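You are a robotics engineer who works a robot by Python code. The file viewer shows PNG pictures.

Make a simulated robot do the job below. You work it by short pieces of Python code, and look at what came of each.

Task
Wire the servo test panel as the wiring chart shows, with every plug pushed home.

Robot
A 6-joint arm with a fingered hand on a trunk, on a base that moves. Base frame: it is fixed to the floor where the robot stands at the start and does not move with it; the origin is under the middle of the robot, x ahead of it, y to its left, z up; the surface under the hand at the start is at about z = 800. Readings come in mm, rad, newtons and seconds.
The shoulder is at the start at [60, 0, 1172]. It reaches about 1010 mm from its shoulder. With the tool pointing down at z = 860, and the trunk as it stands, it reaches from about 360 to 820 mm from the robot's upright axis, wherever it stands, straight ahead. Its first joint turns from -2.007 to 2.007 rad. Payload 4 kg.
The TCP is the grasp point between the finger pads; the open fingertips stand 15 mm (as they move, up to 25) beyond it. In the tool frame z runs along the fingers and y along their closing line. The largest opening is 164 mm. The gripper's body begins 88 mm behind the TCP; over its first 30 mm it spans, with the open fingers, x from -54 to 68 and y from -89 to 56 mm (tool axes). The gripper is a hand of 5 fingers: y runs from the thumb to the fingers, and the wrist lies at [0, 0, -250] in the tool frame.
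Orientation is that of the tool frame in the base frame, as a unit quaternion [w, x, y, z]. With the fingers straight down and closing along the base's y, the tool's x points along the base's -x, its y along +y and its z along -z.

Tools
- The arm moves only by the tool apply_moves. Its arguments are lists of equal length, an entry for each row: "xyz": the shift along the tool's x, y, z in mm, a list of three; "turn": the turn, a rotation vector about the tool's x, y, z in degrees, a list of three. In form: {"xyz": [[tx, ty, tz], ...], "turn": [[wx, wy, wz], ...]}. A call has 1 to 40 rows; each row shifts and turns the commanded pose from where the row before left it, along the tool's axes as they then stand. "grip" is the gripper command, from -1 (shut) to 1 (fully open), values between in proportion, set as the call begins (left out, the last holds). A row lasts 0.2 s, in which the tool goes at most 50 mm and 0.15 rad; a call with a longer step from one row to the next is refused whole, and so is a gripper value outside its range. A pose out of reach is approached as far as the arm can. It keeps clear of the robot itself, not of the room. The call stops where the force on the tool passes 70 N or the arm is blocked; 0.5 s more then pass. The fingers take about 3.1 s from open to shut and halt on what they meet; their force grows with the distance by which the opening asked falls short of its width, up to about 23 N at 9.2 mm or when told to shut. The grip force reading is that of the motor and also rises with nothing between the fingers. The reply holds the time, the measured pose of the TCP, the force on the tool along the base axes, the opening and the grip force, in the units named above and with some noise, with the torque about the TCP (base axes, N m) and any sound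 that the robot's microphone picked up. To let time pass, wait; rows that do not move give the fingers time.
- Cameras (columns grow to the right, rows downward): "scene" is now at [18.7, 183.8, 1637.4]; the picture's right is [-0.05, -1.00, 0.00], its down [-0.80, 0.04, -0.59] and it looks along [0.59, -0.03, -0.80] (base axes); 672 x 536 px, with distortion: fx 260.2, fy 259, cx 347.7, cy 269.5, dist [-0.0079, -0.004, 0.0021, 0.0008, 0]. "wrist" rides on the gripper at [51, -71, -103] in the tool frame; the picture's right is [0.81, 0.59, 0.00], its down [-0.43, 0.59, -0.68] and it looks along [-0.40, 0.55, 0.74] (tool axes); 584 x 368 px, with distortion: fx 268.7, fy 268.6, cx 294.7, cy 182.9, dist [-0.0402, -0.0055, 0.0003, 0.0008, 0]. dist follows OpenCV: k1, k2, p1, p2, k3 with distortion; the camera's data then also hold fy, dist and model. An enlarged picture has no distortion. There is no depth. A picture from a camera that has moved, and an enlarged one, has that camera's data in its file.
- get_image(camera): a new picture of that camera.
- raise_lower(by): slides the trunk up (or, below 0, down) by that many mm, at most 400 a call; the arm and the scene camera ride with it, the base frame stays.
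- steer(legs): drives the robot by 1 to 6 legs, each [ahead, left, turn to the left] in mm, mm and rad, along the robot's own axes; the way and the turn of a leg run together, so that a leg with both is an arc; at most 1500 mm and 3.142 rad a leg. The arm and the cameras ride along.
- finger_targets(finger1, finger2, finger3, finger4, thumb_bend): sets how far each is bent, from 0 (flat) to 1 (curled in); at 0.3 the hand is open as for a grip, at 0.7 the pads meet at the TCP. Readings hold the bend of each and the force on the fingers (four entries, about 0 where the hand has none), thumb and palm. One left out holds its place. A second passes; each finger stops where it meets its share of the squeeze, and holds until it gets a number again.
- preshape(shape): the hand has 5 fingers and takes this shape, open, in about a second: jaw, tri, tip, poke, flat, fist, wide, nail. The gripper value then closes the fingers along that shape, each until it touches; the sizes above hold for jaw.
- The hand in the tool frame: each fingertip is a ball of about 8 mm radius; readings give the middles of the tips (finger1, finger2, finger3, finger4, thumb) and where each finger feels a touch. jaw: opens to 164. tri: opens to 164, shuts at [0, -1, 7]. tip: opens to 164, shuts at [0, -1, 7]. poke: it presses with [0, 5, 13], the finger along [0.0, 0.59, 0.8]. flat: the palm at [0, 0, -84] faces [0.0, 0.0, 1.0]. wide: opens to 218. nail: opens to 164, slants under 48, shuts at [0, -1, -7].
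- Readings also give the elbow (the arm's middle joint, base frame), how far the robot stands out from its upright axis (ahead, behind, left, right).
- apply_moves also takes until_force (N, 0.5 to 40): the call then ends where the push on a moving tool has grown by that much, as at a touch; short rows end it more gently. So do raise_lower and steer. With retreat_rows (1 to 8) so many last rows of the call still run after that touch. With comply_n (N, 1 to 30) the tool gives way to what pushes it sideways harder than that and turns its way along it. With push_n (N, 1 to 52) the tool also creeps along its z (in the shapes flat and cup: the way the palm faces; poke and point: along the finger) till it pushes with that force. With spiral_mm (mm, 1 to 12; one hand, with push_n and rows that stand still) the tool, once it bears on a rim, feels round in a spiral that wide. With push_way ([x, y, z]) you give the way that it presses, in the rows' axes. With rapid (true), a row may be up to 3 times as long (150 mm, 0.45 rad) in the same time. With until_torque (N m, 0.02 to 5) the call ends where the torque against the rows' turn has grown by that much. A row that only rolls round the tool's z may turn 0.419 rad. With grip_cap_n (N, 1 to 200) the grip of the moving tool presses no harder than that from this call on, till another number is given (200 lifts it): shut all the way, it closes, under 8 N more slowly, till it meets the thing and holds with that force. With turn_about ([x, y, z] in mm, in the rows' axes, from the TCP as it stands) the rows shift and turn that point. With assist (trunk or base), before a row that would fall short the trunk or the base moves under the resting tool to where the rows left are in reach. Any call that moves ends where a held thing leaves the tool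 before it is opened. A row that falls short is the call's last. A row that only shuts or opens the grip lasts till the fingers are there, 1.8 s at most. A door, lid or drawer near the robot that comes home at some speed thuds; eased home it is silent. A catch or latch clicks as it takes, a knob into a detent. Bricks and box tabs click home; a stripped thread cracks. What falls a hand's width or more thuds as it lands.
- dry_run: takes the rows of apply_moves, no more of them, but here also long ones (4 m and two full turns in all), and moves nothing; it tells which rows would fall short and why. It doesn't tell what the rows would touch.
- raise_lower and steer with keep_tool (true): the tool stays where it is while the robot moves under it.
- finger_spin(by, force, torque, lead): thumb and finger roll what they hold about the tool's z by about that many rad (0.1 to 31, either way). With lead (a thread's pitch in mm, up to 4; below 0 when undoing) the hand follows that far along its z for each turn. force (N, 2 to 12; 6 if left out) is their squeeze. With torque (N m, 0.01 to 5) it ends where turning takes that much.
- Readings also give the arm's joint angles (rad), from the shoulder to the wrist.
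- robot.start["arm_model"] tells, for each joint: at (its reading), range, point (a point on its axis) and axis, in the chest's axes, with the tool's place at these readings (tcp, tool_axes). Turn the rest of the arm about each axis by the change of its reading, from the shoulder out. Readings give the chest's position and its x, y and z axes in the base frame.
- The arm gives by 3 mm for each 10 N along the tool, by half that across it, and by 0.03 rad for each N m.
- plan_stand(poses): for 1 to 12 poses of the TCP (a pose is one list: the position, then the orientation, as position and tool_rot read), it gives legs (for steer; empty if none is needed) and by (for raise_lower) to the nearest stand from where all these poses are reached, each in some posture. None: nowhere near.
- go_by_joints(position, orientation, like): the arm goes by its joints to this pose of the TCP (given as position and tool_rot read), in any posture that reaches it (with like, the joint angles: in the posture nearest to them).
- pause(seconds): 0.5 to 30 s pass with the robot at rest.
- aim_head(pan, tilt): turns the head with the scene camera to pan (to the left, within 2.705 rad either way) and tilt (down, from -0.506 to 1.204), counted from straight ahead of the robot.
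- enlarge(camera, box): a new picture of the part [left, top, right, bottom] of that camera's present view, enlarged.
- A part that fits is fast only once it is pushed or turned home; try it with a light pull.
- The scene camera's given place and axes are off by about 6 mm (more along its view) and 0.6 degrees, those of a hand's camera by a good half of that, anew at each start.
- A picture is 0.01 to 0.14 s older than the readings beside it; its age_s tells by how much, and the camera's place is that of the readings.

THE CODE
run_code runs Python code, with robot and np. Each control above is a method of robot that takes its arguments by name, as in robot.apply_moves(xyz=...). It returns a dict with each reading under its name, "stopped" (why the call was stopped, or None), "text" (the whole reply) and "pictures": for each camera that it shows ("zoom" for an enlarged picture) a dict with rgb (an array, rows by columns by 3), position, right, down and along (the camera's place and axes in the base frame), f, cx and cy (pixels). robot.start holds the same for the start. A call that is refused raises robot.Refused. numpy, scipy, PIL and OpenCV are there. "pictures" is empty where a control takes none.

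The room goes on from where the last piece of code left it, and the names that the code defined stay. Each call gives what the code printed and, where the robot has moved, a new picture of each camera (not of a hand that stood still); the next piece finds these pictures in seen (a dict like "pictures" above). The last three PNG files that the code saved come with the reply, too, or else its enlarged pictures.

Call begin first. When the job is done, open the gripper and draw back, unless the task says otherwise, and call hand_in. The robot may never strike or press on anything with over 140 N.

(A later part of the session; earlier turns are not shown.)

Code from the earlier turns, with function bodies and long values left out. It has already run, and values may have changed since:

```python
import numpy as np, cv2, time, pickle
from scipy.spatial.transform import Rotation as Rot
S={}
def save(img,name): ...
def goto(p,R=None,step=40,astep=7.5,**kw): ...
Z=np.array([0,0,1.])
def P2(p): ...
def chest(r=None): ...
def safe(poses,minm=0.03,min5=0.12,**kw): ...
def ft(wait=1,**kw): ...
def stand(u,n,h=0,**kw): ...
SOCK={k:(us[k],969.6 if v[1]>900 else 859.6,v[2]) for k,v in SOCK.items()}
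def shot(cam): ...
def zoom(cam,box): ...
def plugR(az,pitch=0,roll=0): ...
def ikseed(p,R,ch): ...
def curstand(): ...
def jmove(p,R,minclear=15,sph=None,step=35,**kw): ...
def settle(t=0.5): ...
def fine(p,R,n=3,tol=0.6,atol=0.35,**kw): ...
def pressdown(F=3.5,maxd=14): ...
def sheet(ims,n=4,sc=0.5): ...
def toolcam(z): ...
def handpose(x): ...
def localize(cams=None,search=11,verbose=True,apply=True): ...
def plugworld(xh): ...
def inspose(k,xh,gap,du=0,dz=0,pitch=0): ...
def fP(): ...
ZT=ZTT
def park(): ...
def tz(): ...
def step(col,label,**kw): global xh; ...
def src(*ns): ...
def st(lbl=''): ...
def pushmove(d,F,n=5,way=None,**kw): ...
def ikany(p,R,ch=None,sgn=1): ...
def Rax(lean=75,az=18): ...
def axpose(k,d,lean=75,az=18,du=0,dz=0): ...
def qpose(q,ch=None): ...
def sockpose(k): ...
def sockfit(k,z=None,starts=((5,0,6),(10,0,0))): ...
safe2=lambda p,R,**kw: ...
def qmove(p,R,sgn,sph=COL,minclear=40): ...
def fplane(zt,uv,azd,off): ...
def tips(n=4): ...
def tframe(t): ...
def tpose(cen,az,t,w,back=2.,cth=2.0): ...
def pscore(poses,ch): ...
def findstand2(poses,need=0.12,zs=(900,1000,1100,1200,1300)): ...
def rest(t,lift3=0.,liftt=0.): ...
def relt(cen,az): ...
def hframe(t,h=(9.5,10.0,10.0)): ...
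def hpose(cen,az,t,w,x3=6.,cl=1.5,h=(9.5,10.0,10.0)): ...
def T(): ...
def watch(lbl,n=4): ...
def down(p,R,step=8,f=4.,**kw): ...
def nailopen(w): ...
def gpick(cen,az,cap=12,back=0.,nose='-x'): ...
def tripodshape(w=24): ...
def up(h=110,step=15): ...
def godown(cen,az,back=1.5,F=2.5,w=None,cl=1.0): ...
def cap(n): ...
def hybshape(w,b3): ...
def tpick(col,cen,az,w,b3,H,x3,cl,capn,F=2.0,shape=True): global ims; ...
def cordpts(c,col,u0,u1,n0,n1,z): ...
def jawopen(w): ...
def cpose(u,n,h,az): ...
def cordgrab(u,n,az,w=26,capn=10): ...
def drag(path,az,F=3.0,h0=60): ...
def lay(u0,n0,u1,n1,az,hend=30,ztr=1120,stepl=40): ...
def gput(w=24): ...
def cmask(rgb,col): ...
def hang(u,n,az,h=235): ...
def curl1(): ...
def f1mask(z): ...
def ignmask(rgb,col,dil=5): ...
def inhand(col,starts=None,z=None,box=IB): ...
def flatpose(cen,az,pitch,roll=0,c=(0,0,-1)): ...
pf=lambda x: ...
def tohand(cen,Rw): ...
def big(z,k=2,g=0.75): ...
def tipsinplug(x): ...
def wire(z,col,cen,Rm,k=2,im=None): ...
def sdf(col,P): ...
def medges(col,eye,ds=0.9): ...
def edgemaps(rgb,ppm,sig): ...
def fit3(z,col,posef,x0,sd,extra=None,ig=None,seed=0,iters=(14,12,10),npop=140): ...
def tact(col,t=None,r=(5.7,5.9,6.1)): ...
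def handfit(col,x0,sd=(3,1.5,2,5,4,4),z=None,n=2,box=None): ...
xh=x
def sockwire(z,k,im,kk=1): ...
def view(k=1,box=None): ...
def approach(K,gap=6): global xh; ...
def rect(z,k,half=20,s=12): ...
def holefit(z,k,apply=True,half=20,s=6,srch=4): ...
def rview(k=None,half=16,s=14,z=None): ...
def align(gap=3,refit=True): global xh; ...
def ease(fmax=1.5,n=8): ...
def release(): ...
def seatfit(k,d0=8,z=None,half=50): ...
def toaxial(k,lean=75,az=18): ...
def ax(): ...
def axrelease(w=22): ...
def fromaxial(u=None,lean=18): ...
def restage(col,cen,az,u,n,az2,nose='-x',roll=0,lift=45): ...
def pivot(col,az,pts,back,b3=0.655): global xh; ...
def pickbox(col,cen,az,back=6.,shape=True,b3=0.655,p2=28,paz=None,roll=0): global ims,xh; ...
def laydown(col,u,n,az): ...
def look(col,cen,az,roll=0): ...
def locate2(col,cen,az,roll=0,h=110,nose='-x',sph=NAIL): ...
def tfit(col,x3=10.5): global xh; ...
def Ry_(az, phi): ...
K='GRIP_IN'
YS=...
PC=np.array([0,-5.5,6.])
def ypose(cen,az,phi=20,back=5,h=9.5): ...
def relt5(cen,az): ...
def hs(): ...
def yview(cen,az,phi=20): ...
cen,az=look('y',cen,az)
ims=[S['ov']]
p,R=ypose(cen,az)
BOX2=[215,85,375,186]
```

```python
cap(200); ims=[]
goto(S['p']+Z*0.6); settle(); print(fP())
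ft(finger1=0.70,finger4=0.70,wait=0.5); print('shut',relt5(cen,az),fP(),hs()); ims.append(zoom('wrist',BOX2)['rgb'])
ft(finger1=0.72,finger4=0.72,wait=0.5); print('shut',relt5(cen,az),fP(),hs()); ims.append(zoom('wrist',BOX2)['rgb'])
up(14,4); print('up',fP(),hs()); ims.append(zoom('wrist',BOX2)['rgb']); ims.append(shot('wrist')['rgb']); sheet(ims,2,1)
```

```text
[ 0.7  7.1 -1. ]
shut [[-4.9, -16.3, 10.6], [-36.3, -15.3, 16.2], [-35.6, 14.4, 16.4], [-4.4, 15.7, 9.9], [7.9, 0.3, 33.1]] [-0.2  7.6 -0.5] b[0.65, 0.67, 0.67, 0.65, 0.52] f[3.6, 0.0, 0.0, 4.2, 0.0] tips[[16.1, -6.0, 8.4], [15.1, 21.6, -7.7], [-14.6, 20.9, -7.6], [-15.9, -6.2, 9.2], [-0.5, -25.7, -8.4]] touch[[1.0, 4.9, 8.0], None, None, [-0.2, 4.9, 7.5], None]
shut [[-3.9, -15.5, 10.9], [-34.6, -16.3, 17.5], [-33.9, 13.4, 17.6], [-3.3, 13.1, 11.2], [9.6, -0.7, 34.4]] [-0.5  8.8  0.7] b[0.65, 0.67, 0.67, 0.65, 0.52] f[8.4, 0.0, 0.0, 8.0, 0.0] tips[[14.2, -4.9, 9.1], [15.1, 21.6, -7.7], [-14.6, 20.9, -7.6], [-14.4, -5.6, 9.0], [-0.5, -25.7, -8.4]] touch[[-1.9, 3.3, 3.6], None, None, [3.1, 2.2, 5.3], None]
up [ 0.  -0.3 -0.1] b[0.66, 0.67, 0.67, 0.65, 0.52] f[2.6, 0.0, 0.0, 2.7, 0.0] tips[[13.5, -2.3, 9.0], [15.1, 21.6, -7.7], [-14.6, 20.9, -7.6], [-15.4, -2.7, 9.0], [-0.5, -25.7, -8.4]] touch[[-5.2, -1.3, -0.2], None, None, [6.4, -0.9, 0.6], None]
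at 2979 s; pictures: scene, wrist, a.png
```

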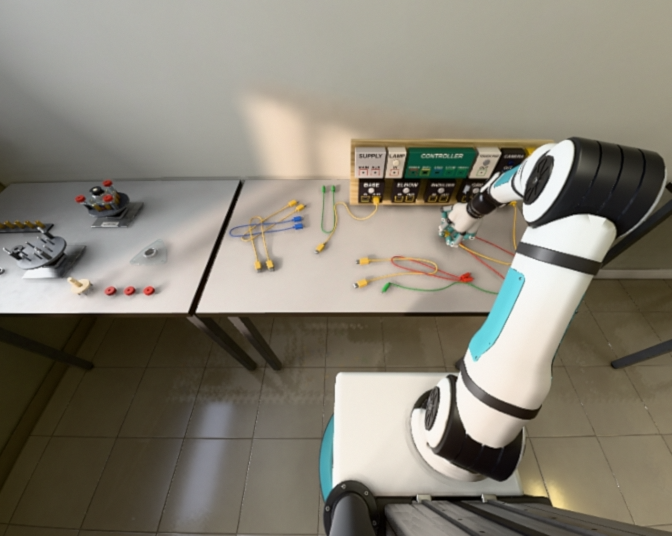

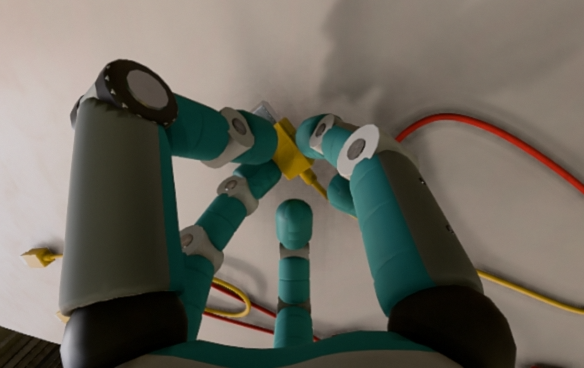

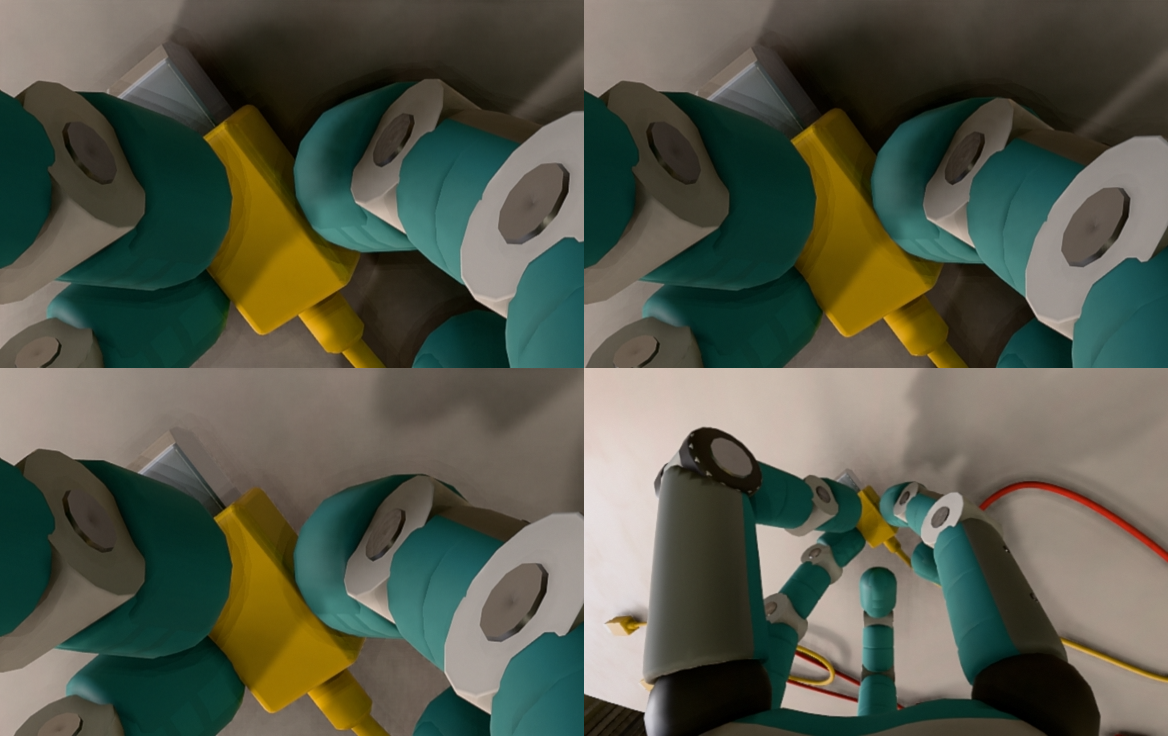

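```python
ims=[]
ft(finger1=0.75,finger4=0.75,wait=0.5); print(hs())
up(25,5); print(hs()); ims.append(zoom('wrist',BOX2)['rgb'])
def pheld(): f=S['r']['finger forces']; return f[0]>0.5 and f[3]>0.5
for b in (0.58,0.61,0.63):
    if not pheld(): break
    ft(thumb_bend=b,wait=0.5); print(b,hs()); ims.append(zoom('wrist',BOX2)['rgb'])
sheet(ims,2,1)
```

```text
b[0.66, 0.67, 0.67, 0.66, 0.52] f[7.2, 0.1, 0.0, 7.2, 0.1] tips[[13.2, -1.8, 9.0], [15.1, 21.6, -7.7], [-14.6, 20.9, -7.6], [-13.9, -1.7, 8.6], [-0.5, -25.7, -8.4]] touch[[-5.3, -0.6, -0.3], None, None, [5.4, -0.2, 0.5], None]
b[0.66, 0.67, 0.67, 0.66, 0.52] f[7.3, 0.0, 0.0, 7.2, 0.0] tips[[13.2, -1.8, 9.0], [15.1, 21.6, -7.7], [-14.6, 20.9, -7.6], [-13.9, -1.7, 8.6], [-0.5, -25.7, -8.4]] touch[[-5.8, -0.1, -1.5], None, None, [4.5, 0.2, 0.3], None]
0.58 b[0.66, 0.67, 0.67, 0.66, 0.57] f[7.4, 0.0, 0.0, 7.2, 0.0] tips[[13.2, -1.8, 9.0], [15.1, 21.6, -7.7], [-14.6, 20.9, -7.6], [-13.9, -1.7, 8.6], [0.0, -34.0, 5.7]] touch[[-5.1, -0.7, -2.0], None, None, [5.0, -0.4, 0.3], None]
0.61 b[0.66, 0.67, 0.67, 0.66, 0.61] f[7.3, 0.0, 0.1, 7.2, 0.1] tips[[13.2, -1.8, 9.0], [15.1, 21.6, -7.7], [-14.6, 20.9, -7.6], [-13.9, -1.7, 8.6], [0.7, -26.7, 6.8]] touch[[-5.4, -0.1, -0.6], None, None, [4.4, -0.7, 0.8], None]
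0.63 b[0.66, 0.67, 0.67, 0.66, 0.64] f[7.0, 0.0, 0.0, 7.1, 0.6] tips[[13.5, -1.5, 8.0], [15.1, 21.6, -7.7], [-14.6, 20.9, -7.6], [-14.7, -1.9, 7.6], [-0.5, -19.3, 5.8]] touch[[-5.7, -0.3, 0.1], None, None, [5.4, 0.2, 1.3], [0.8, 2.9, 7.1]]
at 2987 s; pictures: scene, wrist, a.png
```

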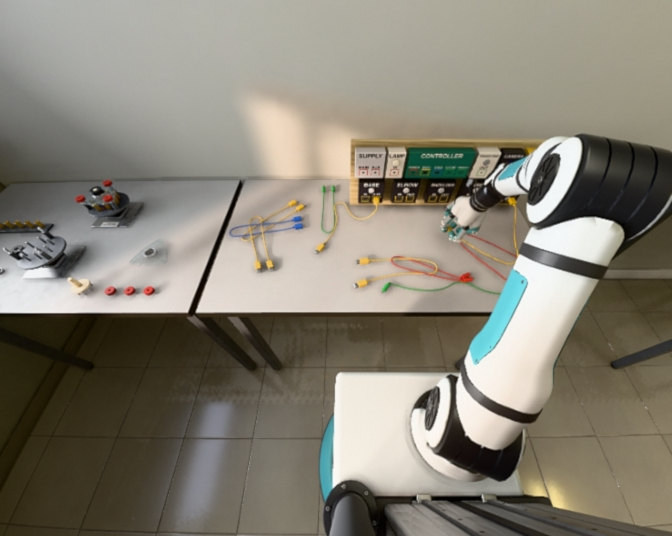

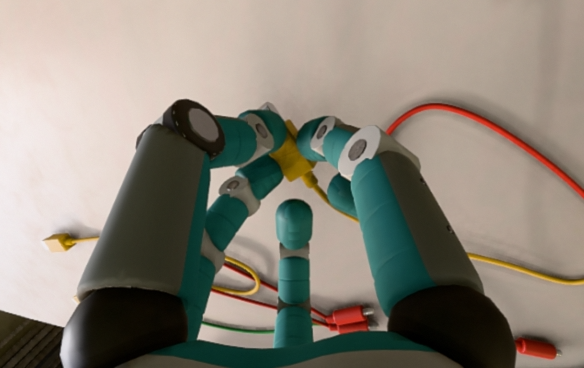

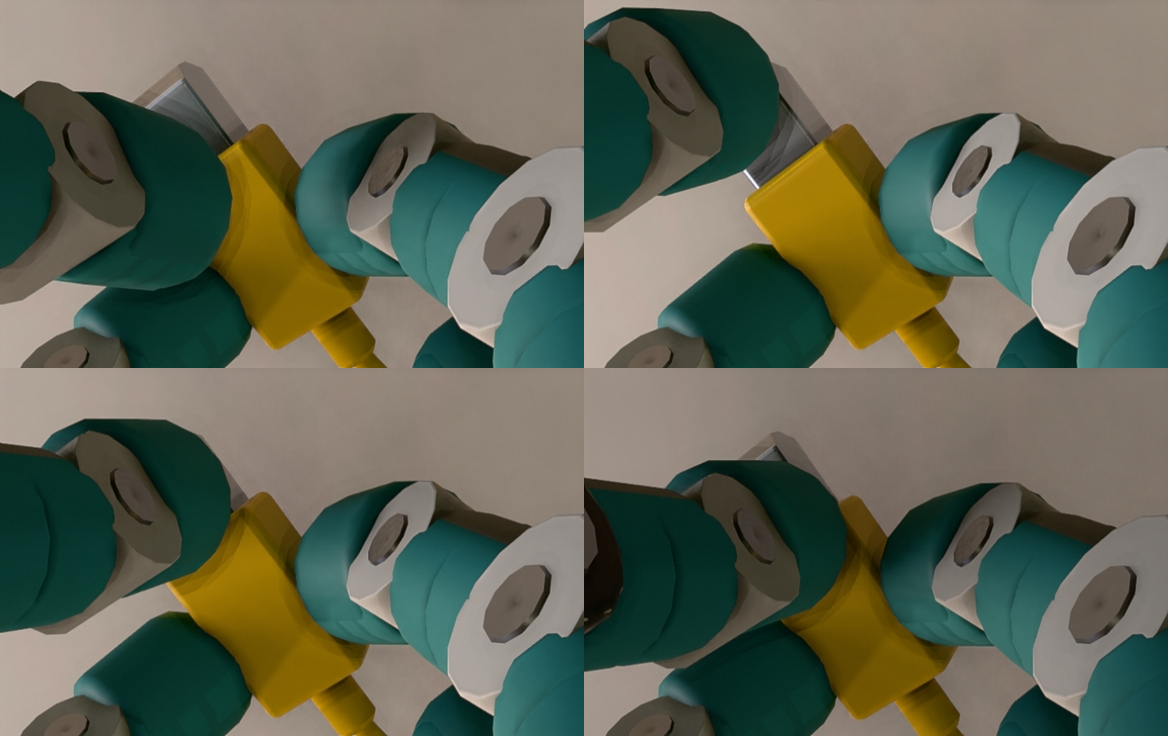

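```python
ims=[]
for b in (0.645,0.66,0.675,0.69):
    if not pheld(): break
    ft(thumb_bend=b,wait=0.5); print(b,hs()); ims.append(zoom('wrist',BOX2)['rgb'])
    if S['r']['finger forces'][4]>4: break
sheet(ims,2,1)
```

```text
0.645 b[0.66, 0.67, 0.67, 0.66, 0.64] f[7.0, 0.0, 0.1, 7.0, 0.9] tips[[13.5, -1.5, 8.0], [15.1, 21.6, -7.7], [-14.6, 20.9, -7.6], [-13.6, -2.2, 8.5], [-0.1, -20.5, 7.0]] touch[[-6.2, -0.1, -0.2], None, None, [4.5, 0.1, -0.2], [0.1, 3.2, 5.9]]
0.66 b[0.67, 0.67, 0.67, 0.66, 0.64] f[7.0, 0.0, 0.0, 7.0, 0.0] tips[[12.9, -2.4, 8.0], [15.1, 21.6, -7.7], [-14.6, 20.9, -7.6], [-13.8, -2.7, 8.6], [-0.2, -24.0, 8.4]] touch[[-5.4, 0.2, 0.2], None, None, [5.6, 0.0, -0.6], None]
0.675 b[0.67, 0.67, 0.67, 0.66, 0.68] f[6.3, 0.0, 0.1, 6.2, 3.1] tips[[12.8, -1.0, 7.3], [15.1, 21.6, -7.7], [-14.6, 20.9, -7.6], [-15.2, -0.3, 8.5], [0.0, -10.6, 5.6]] touch[[-4.7, -0.5, 0.3], None, None, [6.3, -1.1, -0.4], [0.2, 2.8, 5.0]]
0.69 b[0.67, 0.67, 0.67, 0.66, 0.69] f[6.7, 0.0, 0.1, 6.5, 1.9] tips[[12.8, -1.0, 7.3], [15.1, 21.6, -7.7], [-14.6, 20.9, -7.6], [-13.6, -2.4, 8.7], [-0.2, -10.2, 7.5]] touch[[-6.5, -0.7, 0.3], None, None, [3.5, 0.0, -0.4], [0.1, 3.9, 3.3]]
at 2993 s; pictures: scene, wrist, a.png
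```

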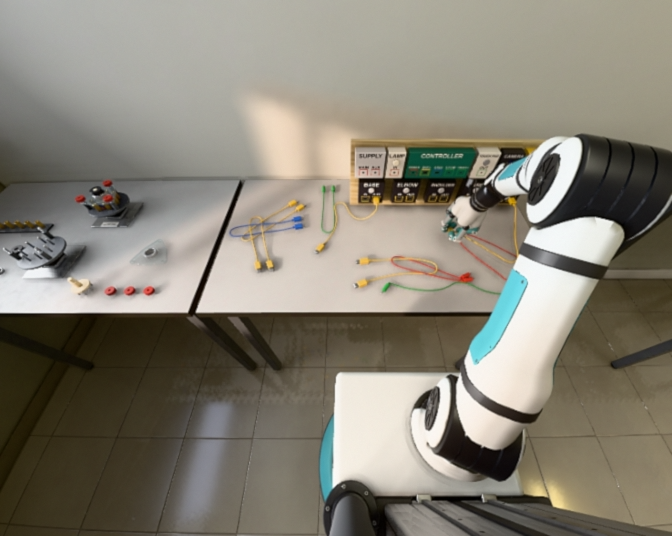

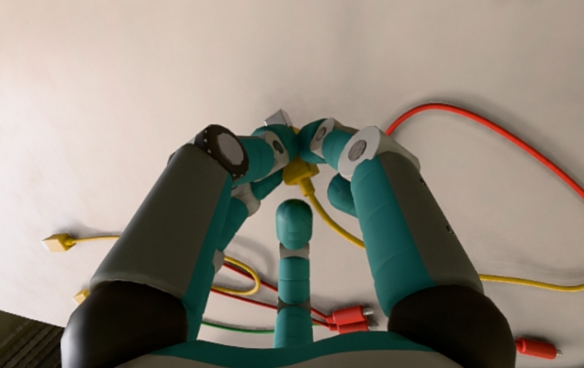

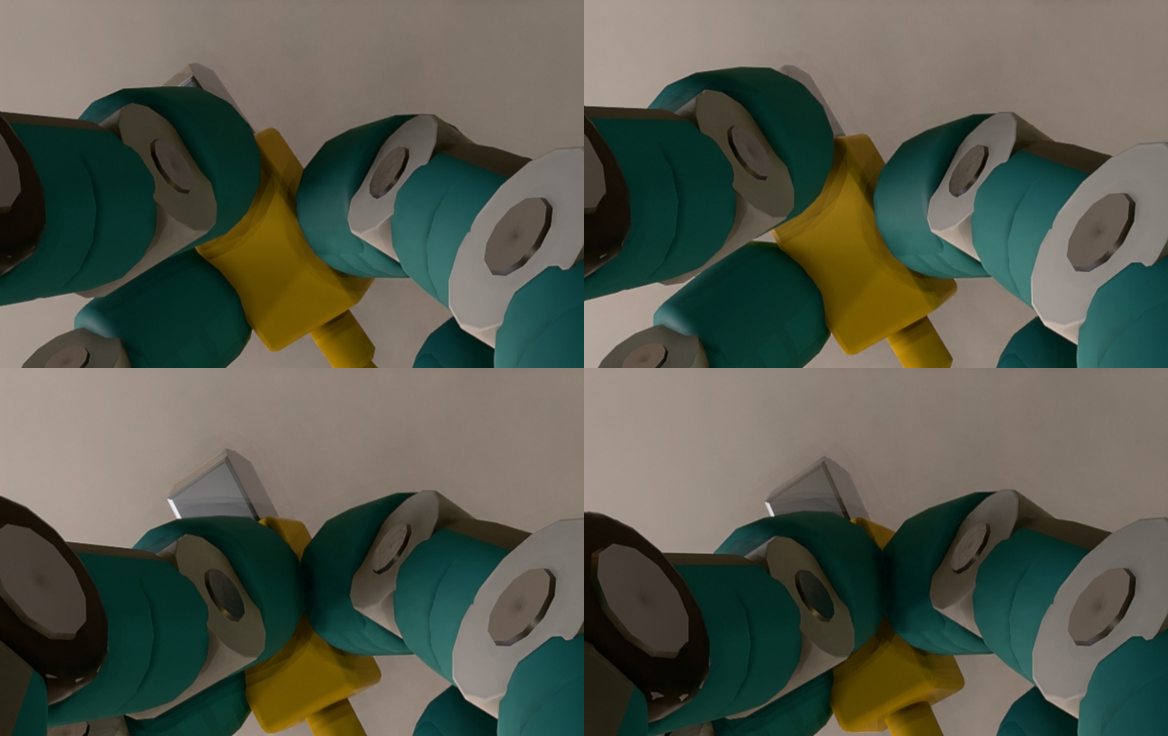

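```python
handpose0,tact0=handpose,tact
B1=np.c_[[0,-1,0],[-1,0,0],[0,0,-1.]]
def handpose(x):
    # x: centre(3), yaw (about plug's up), pitch (nose out), roll
    return np.array(x[:3],float),B1@(Rot.from_euler('y',x[4],degrees=True)*Rot.from_euler('z',x[3],degrees=True)*Rot.from_euler('x',x[5],degrees=True)).as_matrix()
def tact(col,t=None,r=5.5):
    t=np.array(S['r']['fingertips']) if t is None else t; f=np.array(S['r']['finger forces'])[:5]>0.7
    def e(x):
        c,Rm=handpose(x); d=(sdf(col,(t-c)@Rm)-r)/np.array([0.8,1.5,1.5,0.8,1.3]); d=np.where(f,d,np.minimum(d,0)); return (d*d).sum()*0.6
    return e
def tipsinplug(x):
    c,Rm=handpose(x); return ((np.array(S['r']['fingertips'])-c)@Rm).round(1).tolist()
def x0y(pitch,back=4,off=4):
    t=np.array(S['r']['fingertips']); m=(t[0]+t[3])/2; _,Rm=handpose([0,0,0,0,pitch,0]); return np.r_[m+Rm[:,0]*back-Rm[:,2]*off,0,pitch,0]
HB=[235,100,365,200]
def yfit(col,x0,sd=(1,2,2,3,8,3),n=2):
    global xh
    z=zoom('wrist',[225,105,365,193]); xh,c=handfit(col,x0,sd=sd,z=z,n=n); print('xh',xh.round(1),round(c,1),[a[0].round(1).tolist() for a in S['alts'][1:]],tipsinplug(xh)); return S['ov']
ims=[yfit('y',x0y(48))]
ft(finger2=0.59,finger3=0.59,wait=0.5); print(hs())
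ft(thumb_bend=0.58,wait=0.5); print(hs()); ims.append(yfit('y',xh))
sheet(ims,2,1)
```

```text
xh [-1.3  1.1 14.3  0.2 47.6  2.2] -19.5 [[-1.3, 1.1, 14.4, 0.2, 47.5, 2.2]] [[-3.8, -13.8, 6.9], [-30.1, -16.3, 0.4], [-29.5, 13.4, -0.3], [-1.7, 12.5, 5.9], [2.6, -0.6, 13.0]]
b[0.67, 0.67, 0.67, 0.67, 0.69] f[6.6, 0.0, 0.0, 6.5, 2.2] tips[[12.8, -1.0, 7.3], [11.8, 17.0, -1.8], [-12.7, 17.2, -2.0], [-13.6, -2.4, 8.7], [-0.2, -10.2, 7.5]] touch[[-5.7, -0.6, 0.7], None, None, [3.8, 0.9, -1.1], [0.0, 5.3, 3.7]]
b[0.67, 0.6, 0.6, 0.66, 0.57] f[7.0, 0.0, 0.0, 7.0, 0.1] tips[[13.9, -1.2, 8.1], [16.9, 24.3, 5.8], [-17.0, 23.4, 6.2], [-13.6, -2.4, 8.7], [-0.4, -33.9, 6.5]] touch[[-6.5, -1.3, -0.1], None, None, [4.2, 0.5, -1.1], None]
xh [-1.2  0.1 14.1  0.7 45.2  3. ] -31.9 [[-1.1, -0.1, 13.9, 0.1, 44.3, 2.6]] [[-3.5, -14.8, 6.0], [-23.2, -18.4, -10.3], [-21.8, 15.5, -11.7], [-1.9, 12.7, 5.0], [18.6, 0.5, 29.5]]
at 2996 s; pictures: scene, wrist, a.png
```

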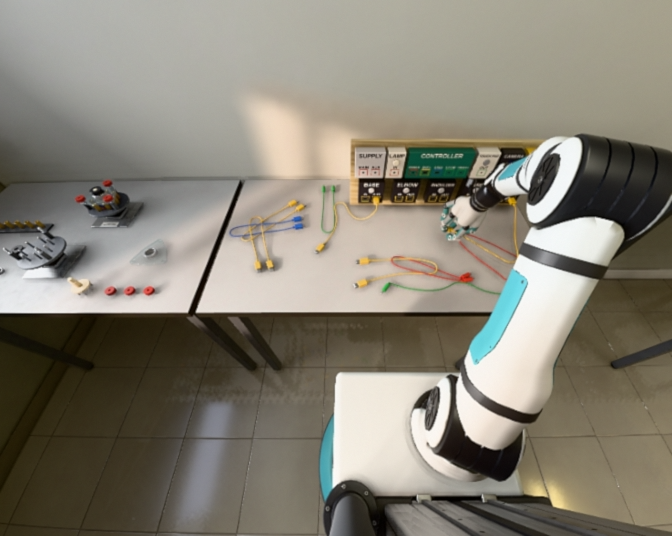

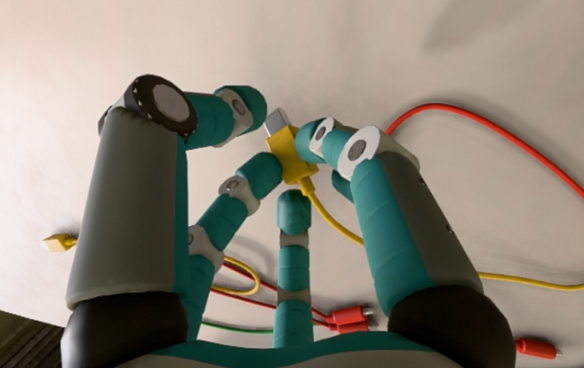

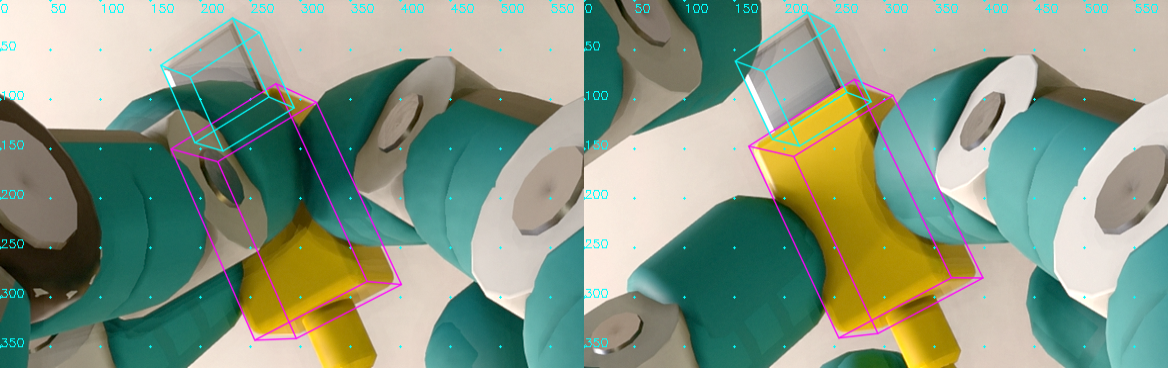

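```python
z=zoom('wrist',[225,105,365,200]); zt=toolcam(z); ig=ignmask(z['rgb'],'y',7); res=[]
for pt in (30,40,50):
  for sd_ in (0,1):
    x,c=fit3(zt,'y',handpose,x0y(pt),[1.5,2.5,2.5,5,8,7],tact('y'),ig,seed=sd_); res.append((c,x)); print(x.round(1),round(c,1),tipsinplug(x)[::3])
res.sort(key=lambda r:r[0]); xh=res[0][1]; save(wire(zt,'y',*handpose(xh),k=2),'a.png'); save(big(z,2),'b.png')
```

```text
[-1.  -0.1 13.8  0.2 43.4  2.7] -29.3 [[-3.2, -14.6, 5.6], [-1.8, 12.9, 4.7]]
[-1.  -0.1 13.9  0.3 43.4  2.5] -29.3 [[-3.3, -14.7, 5.6], [-1.9, 12.8, 4.8]]
[-1.2  0.  14.1  0.8 45.6  2.8] -30.6 [[-3.6, -14.8, 5.8], [-1.9, 12.7, 4.9]]
[-1.2  0.  14.   0.9 45.6  2.9] -30.6 [[-3.6, -14.7, 5.7], [-1.9, 12.7, 4.8]]
[-1.1 -0.  14.   0.9 45.6  2.9] -30.8 [[-3.6, -14.7, 5.7], [-1.9, 12.7, 4.8]]
[-1.2  0.  14.   0.9 45.7  2.8] -30.8 [[-3.6, -14.7, 5.7], [-1.9, 12.7, 4.8]]
at 2996 s; pictures: a.png, b.png
```

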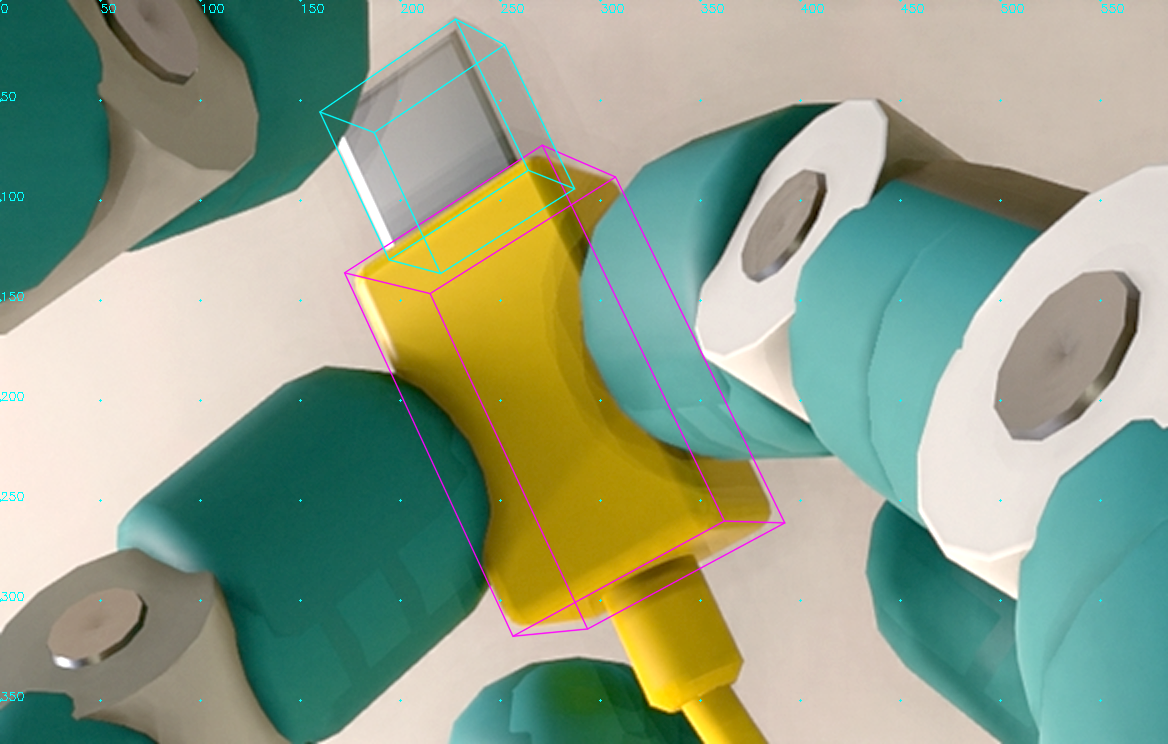

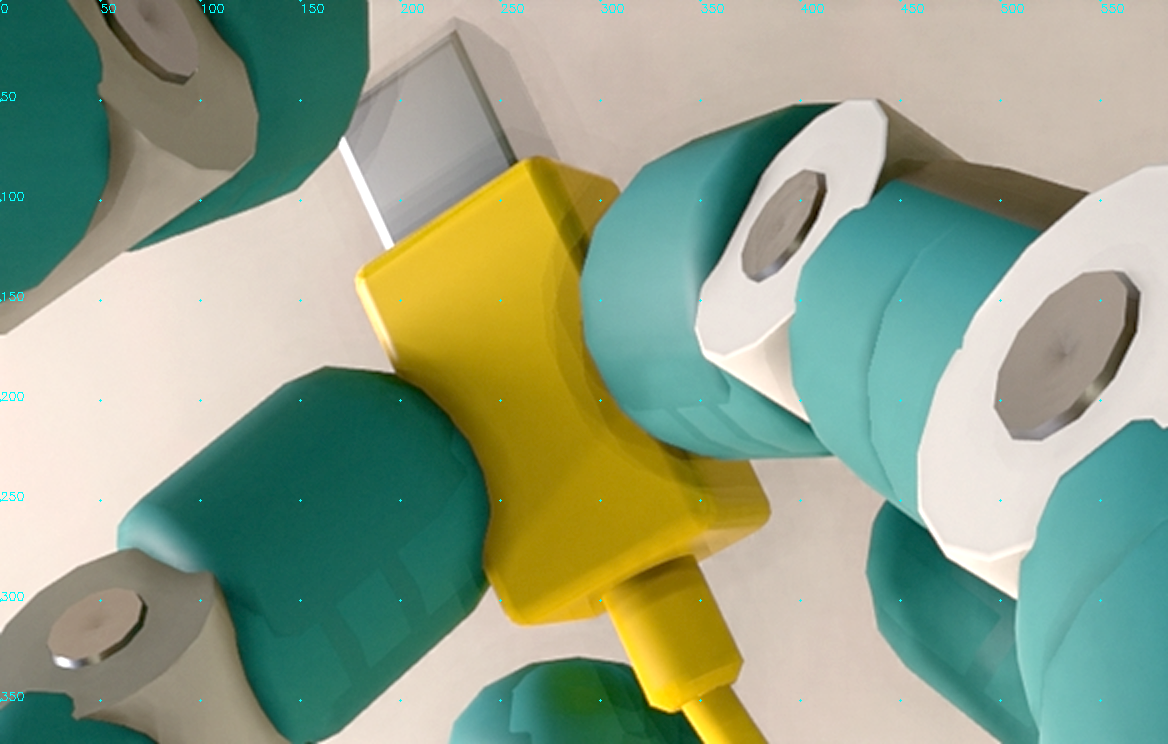

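```python
ims=[]
ft(thumb_bend=0.66,wait=0.5); print(hs())
for b in (0.635,0.655,0.675):
    ft(finger2=b,finger3=b,wait=0.5); print(b,hs()); ims.append(zoom('wrist',[225,105,365,200])['rgb'])
    if not pheld() or max(S['r']['finger forces'][1:3])>2.5: break
ims.append(yfit('y',xh)); sheet(ims,2,1)
```

```text
b[0.67, 0.59, 0.59, 0.66, 0.66] f[7.0, 0.1, 0.0, 7.0, 0.0] tips[[13.9, -1.2, 8.1], [17.8, 25.0, 6.5], [-17.6, 24.9, 5.7], [-13.6, -2.4, 8.7], [0.3, -15.8, 6.9]] touch[[-7.3, -0.4, 0.2], None, None, [3.8, -0.2, -1.2], None]
0.635 b[0.67, 0.63, 0.62, 0.66, 0.66] f[7.4, 0.3, 1.4, 6.7, 0.0] tips[[13.2, -4.2, 8.2], [13.8, 17.9, 7.0], [-13.6, 17.8, 8.0], [-14.4, -2.5, 7.3], [0.3, -15.8, 6.9]] touch[[-4.7, 1.1, -0.1], None, [3.8, -4.2, 1.3], [5.5, -0.5, 0.1], None]
0.655 b[0.66, 0.67, 0.67, 0.67, 0.66] f[6.2, 3.2, 4.4, 4.7, 0.9] tips[[13.1, -5.4, 8.2], [8.6, 12.7, 6.2], [-8.4, 12.8, 5.6], [-11.8, -3.7, 7.8], [0.7, -16.5, 7.7]] touch[[-4.4, 0.7, -0.7], [-3.2, -2.5, -0.5], [3.5, -2.9, 0.0], [2.6, 0.1, 1.9], [-1.2, 4.1, 4.1]]
xh [-0.2 -5.3 13.8  3.7 40.9 -0.8] -0.6 [[-0.2, -5.4, 13.7, 3.7, 40.8, -0.7]] [[-4.5, -13.1, 4.1], [-19.1, -7.5, -6.2], [-18.5, 9.5, -5.5], [-4.4, 11.9, 3.6], [4.4, -1.3, 11.9]]
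at 3000 s; pictures: scene, wrist, a.png
```

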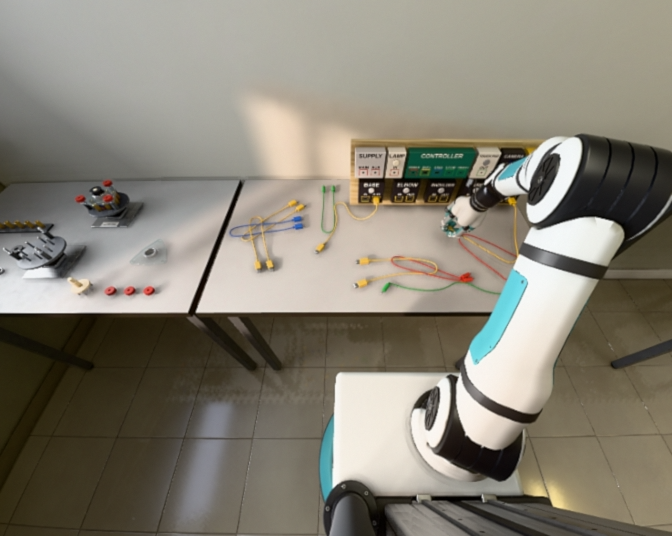

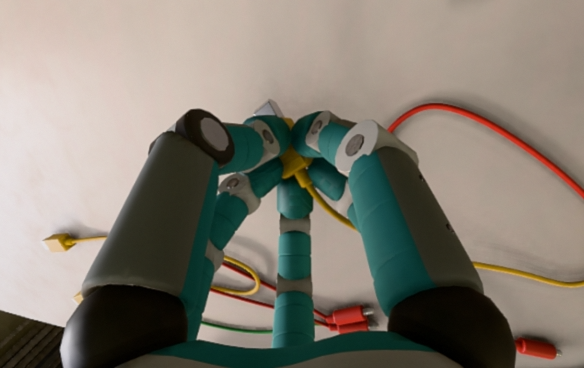

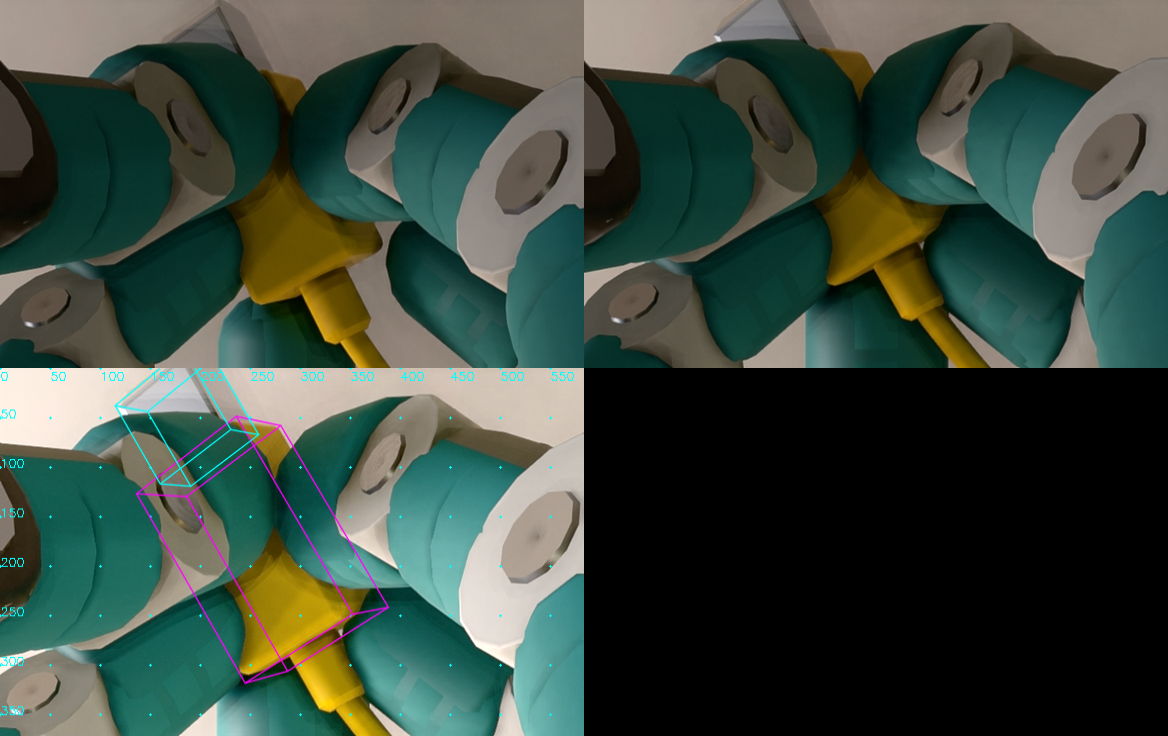

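```python
S['holding']=True
YH=np.array([[14,-5,8,9],[-14,-5,8,9],[9,13,6,9],[-9,13,6,9],[0,-16,7,9],[0,-33,-10,10],[0,-52,-38,11],[20,28,-10,10],[-20,28,-10,10],[30,42,-40,11],[-30,42,-40,11],[50,-16,-40,12],[-50,-16,-40,12],[52,-70,-110,26],[0,0,-105,56],[0,0,-190,42],[0,0,-250,58]],float)
YB=[215,85,365,180]
def yfit(col,x0,sd=(1,2,2,3,6,3),n=2):
    global xh
    z=zoom('wrist',YB); xh,c=handfit(col,x0,sd=sd,z=z,n=n); print('xh',xh.round(1),round(c,1),[a[0].round(1).tolist() for a in S['alts'][1:]],tipsinplug(xh)); return S['ov']
p,R=inspose(K,xh,45); print(ikseed(p,R,chest()))
up(25,8); jmove(p,R,sph=YH,step=15,minclear=2); settle(0.8); print(hs(),S['r']['joint angles']); 
ims=[yfit('y',xh)]
try: localize()
except Exception as e: print(e)
ims.append(shot('wrist')['rgb']); sheet(ims,2,1)
```

```text
[0.452 0.554 0.    1.76  1.047 0.302 1.82 ]
b[0.66, 0.67, 0.67, 0.67, 0.66] f[6.3, 3.2, 4.6, 4.8, 1.0] tips[[13.1, -5.4, 8.2], [8.6, 12.7, 6.2], [-8.4, 12.8, 5.6], [-11.8, -3.7, 7.8], [0.4, -17.8, 7.3]] touch[[-5.4, 0.8, -0.3], [-4.0, -2.9, -0.3], [3.5, -2.6, 0.3], [3.7, 0.1, 1.5], [-0.9, 5.4, 4.5]] [0.454, 0.553, 0.0, 1.763, 1.065, 0.298, 1.798]
xh [ 0.1 -5.8 12.9  4.  41.7 -2. ] -9.5 [[0.2, -5.5, 13.6, 4.9, 41.4, -2.0]] [[-4.3, -12.8, 2.8], [-18.8, -6.9, -7.6], [-18.1, 10.1, -6.6], [-4.1, 12.2, 2.8], [5.2, -1.0, 12.1]]
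loc ['SH_IN', 'SH_OUT', 'GRIP_IN'] du,dn,dz,dth [1.434 0.989 0.794 0.004] sd [0.42 0.38 0.45] res 0.3
at 3006 s; pictures: scene, wrist, a.png
```

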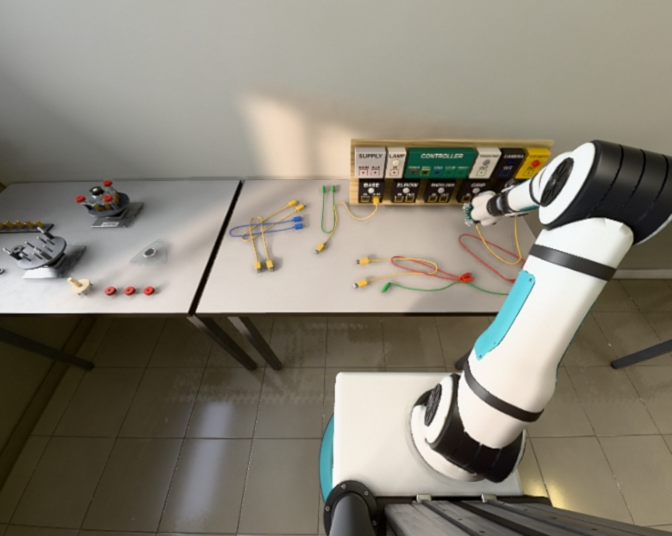

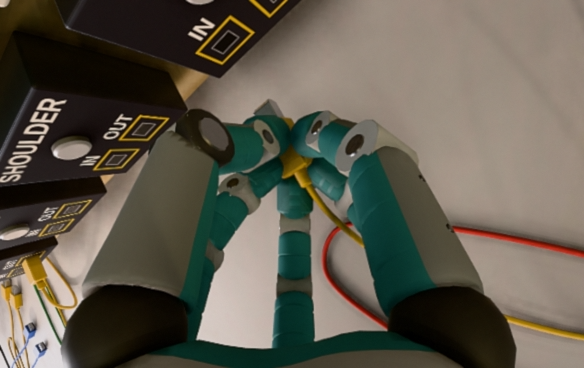

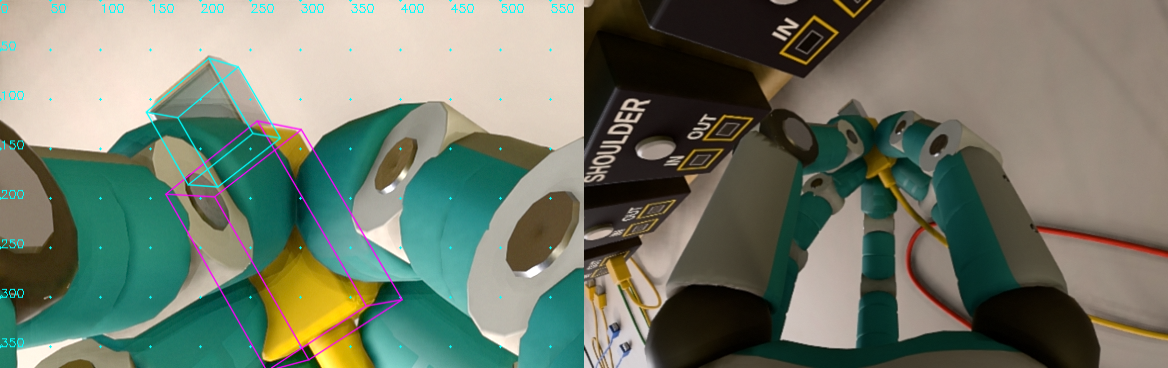

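```python
ft(thumb_bend=0.57,wait=0.5); print(hs()); ims=[yfit('y',xh)]; x1=xh.copy()
ft(thumb_bend=0.662,wait=0.5); print(hs()); ims.append(yfit('y',xh,sd=(.5,.8,.8,1,1.5,1)))
p,R=inspose(K,xh,15); safe([(p,R)],step=6); settle(0.8); localize()
p,R=inspose(K,xh,6); print(fine(p,R)); st('at')
HBOX=[205,55,335,137]
z=zoom('wrist',HBOX); holefit(z,K); ims.append(sockwire(z,K,wire(z,'y',*plugworld(xh),k=1),1)); ims.append(rview(z=z)); sheet(ims,2,1)
```

```text
b[0.67, 0.64, 0.63, 0.67, 0.56] f[6.6, 0.4, 0.9, 6.1, 0.0] tips[[11.5, -3.9, 7.2], [11.8, 17.0, 7.1], [-12.6, 17.3, 8.4], [-12.1, -2.8, 7.9], [0.4, -36.6, 6.3]] touch[[-4.9, 0.1, 0.7], [-3.9, -5.8, 3.3], [4.1, -4.8, 3.2], [1.8, 0.5, -0.2], None]
xh [-0.8 -3.9 13.4  1.  38.3 -3.5] -16.8 [[-0.9, -3.9, 13.6, 0.9, 38.1, -3.5]] [[-4.1, -12.5, 4.1], [-20.6, -11.7, -8.7], [-19.6, 12.7, -8.4], [-4.1, 11.1, 4.3], [21.2, -3.1, 25.7]]
b[0.67, 0.64, 0.64, 0.67, 0.66] f[5.6, 0.7, 0.4, 5.9, 0.7] tips[[12.5, -3.0, 6.8], [11.3, 16.5, 7.0], [-12.3, 15.8, 6.1], [-11.5, -2.2, 8.1], [0.2, -15.1, 5.9]] touch[[-5.7, 0.4, 0.2], [-5.1, -4.2, 4.2], [2.8, -5.1, 4.2], [2.1, 0.7, -0.7], [0.4, 2.7, 5.8]]
xh [-0.2 -5.2 13.  -0.4 39.8 -2.7] -5.4 [[-0.2, -5.2, 13.0, -0.3, 39.9, -2.6]] [[-5.5, -12.9, 2.8], [-20.4, -11.2, -9.8], [-20.6, 12.3, -7.6], [-5.5, 11.1, 2.4], [3.1, -1.0, 11.8]]
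loc ['GRIP_IN', 'GRIP_OUT'] du,dn,dz,dth [ 0.197 -0.812 -0.079 -0.   ] sd [0.27 0.36 0.62] res 0.1
(np.float64(2.126755729981387), np.float64(0.1478506018617455))
at rel [ 0.87  1.56 -4.95] F(u,z,n) [ 0.1 -0.1 -0.2] ff [6.3, 0.8, 1.1, 6.1, 1.3, 0.0] lean 39.8
hole apparent -1.6,-0.7 score 88,75 -> du -1.3 dn -0.3 dz -0.0
at 3015 s; pictures: scene, wrist, a.png
```

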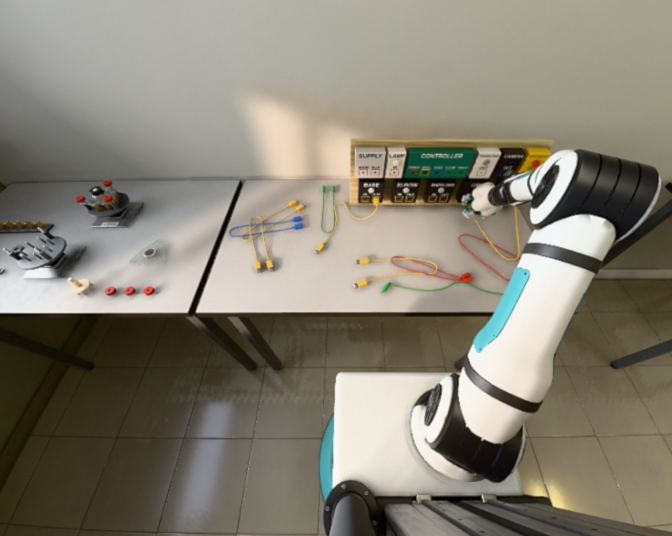

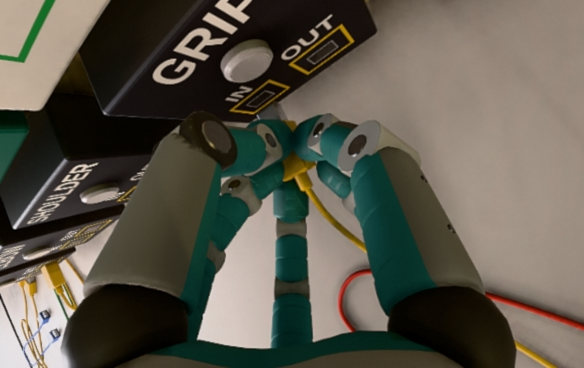

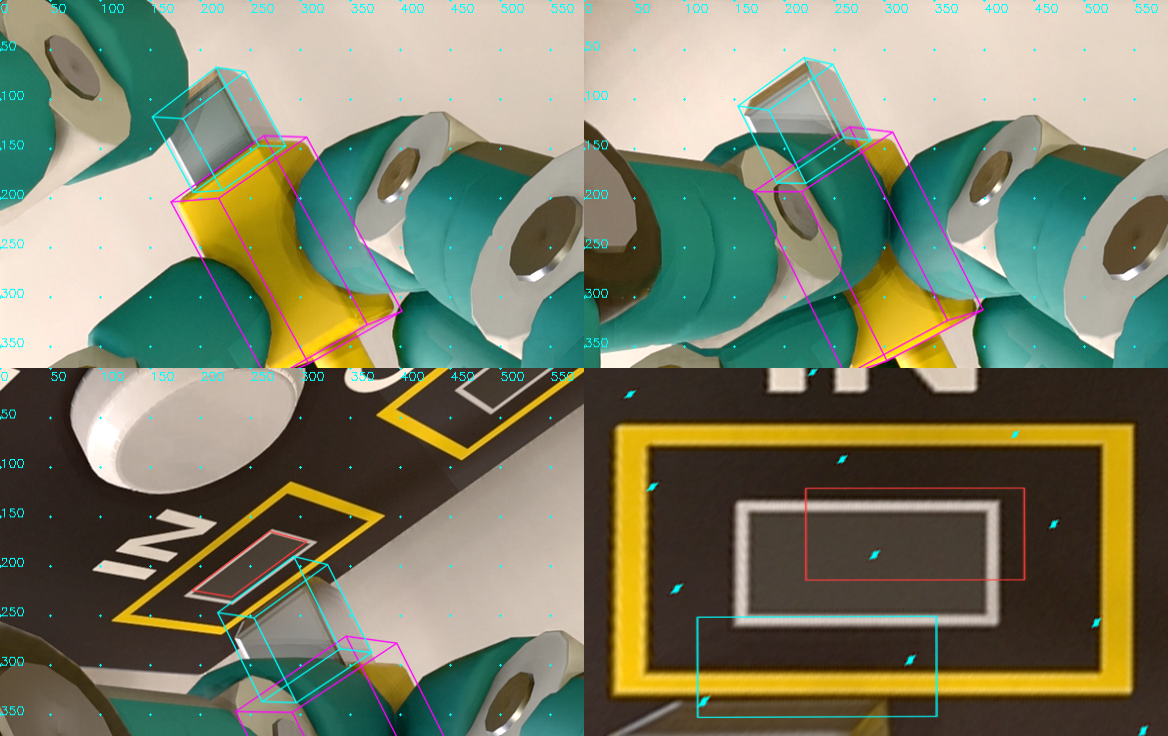

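```python
YB=[215,88,375,189]
print(hs(),S['r']['joint angles'])
ims=[yfit('y',xh,sd=(1,1.5,1.5,2,3,2))]
def yalign(gap=3,refit=True):
    global xh
    if refit: yfit(SOCK[K][2],xh,sd=(.7,1,1,1.5,2,1.5),n=1)
    holefit(zoom('wrist',HBOX),K)
    p,R=inspose(K,xh,gap,dz=S.get('dzs',0)); e=fine(p,R,n=4,tol=0.45); st('aligned')
def yviews():
    z=zoom('wrist',HBOX); zt=toolcam(z); im=wire(zt,SOCK[K][2],*handpose(xh),k=1); return [sockwire(z,K,im,1),rview(z=z)]
yalign(3,False); ims.append(yfit('y',xh,sd=(.7,1,1,1.5,2,1.5))); ims+=yviews(); sheet(ims,2,1)
```

```text
b[0.67, 0.64, 0.64, 0.67, 0.66] f[6.3, 0.8, 1.1, 6.1, 1.3] tips[[12.3, -4.2, 7.0], [13.1, 14.9, 7.7], [-13.7, 16.2, 6.8], [-11.5, -2.2, 8.1], [0.2, -13.5, 5.7]] touch[[-5.2, 0.3, 0.8], [-4.8, -3.7, 2.3], [4.5, -4.9, 3.3], [1.9, 0.6, -1.8], [0.5, 3.7, 6.3]] [0.457, 0.661, 0.0, 1.567, 0.885, 0.435, 1.957]
xh [-0.3 -4.6 12.8 -0.6 38.8 -3.7] -5.6 [[-0.3, -4.6, 12.8, -0.6, 38.8, -3.8]] [[-3.8, -12.9, 3.4], [-18.2, -13.0, -9.1], [-20.1, 13.7, -7.5], [-4.9, 11.0, 2.9], [2.5, -1.2, 11.0]]
hole apparent 0.0,-0.1 score 92,77 -> du 0.0 dn -0.0 dz -0.0
aligned rel [-0.18  0.38 -2.83] F(u,z,n) [ 0.2 -0.1 -0.1] ff [6.3, 0.8, 1.0, 6.2, 1.3, 0.1] lean 38.6
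xh [-0.4 -4.  13.3 -0.1 40.6 -3.9] -5.1 [[-0.5, -3.9, 13.4, -0.0, 40.7, -3.6]] [[-3.9, -13.1, 4.0], [-17.9, -13.0, -9.0], [-19.5, 13.8, -7.3], [-4.7, 10.8, 3.5], [2.3, -1.5, 11.9]]
at 3021 s; pictures: scene, wrist, a.png
```

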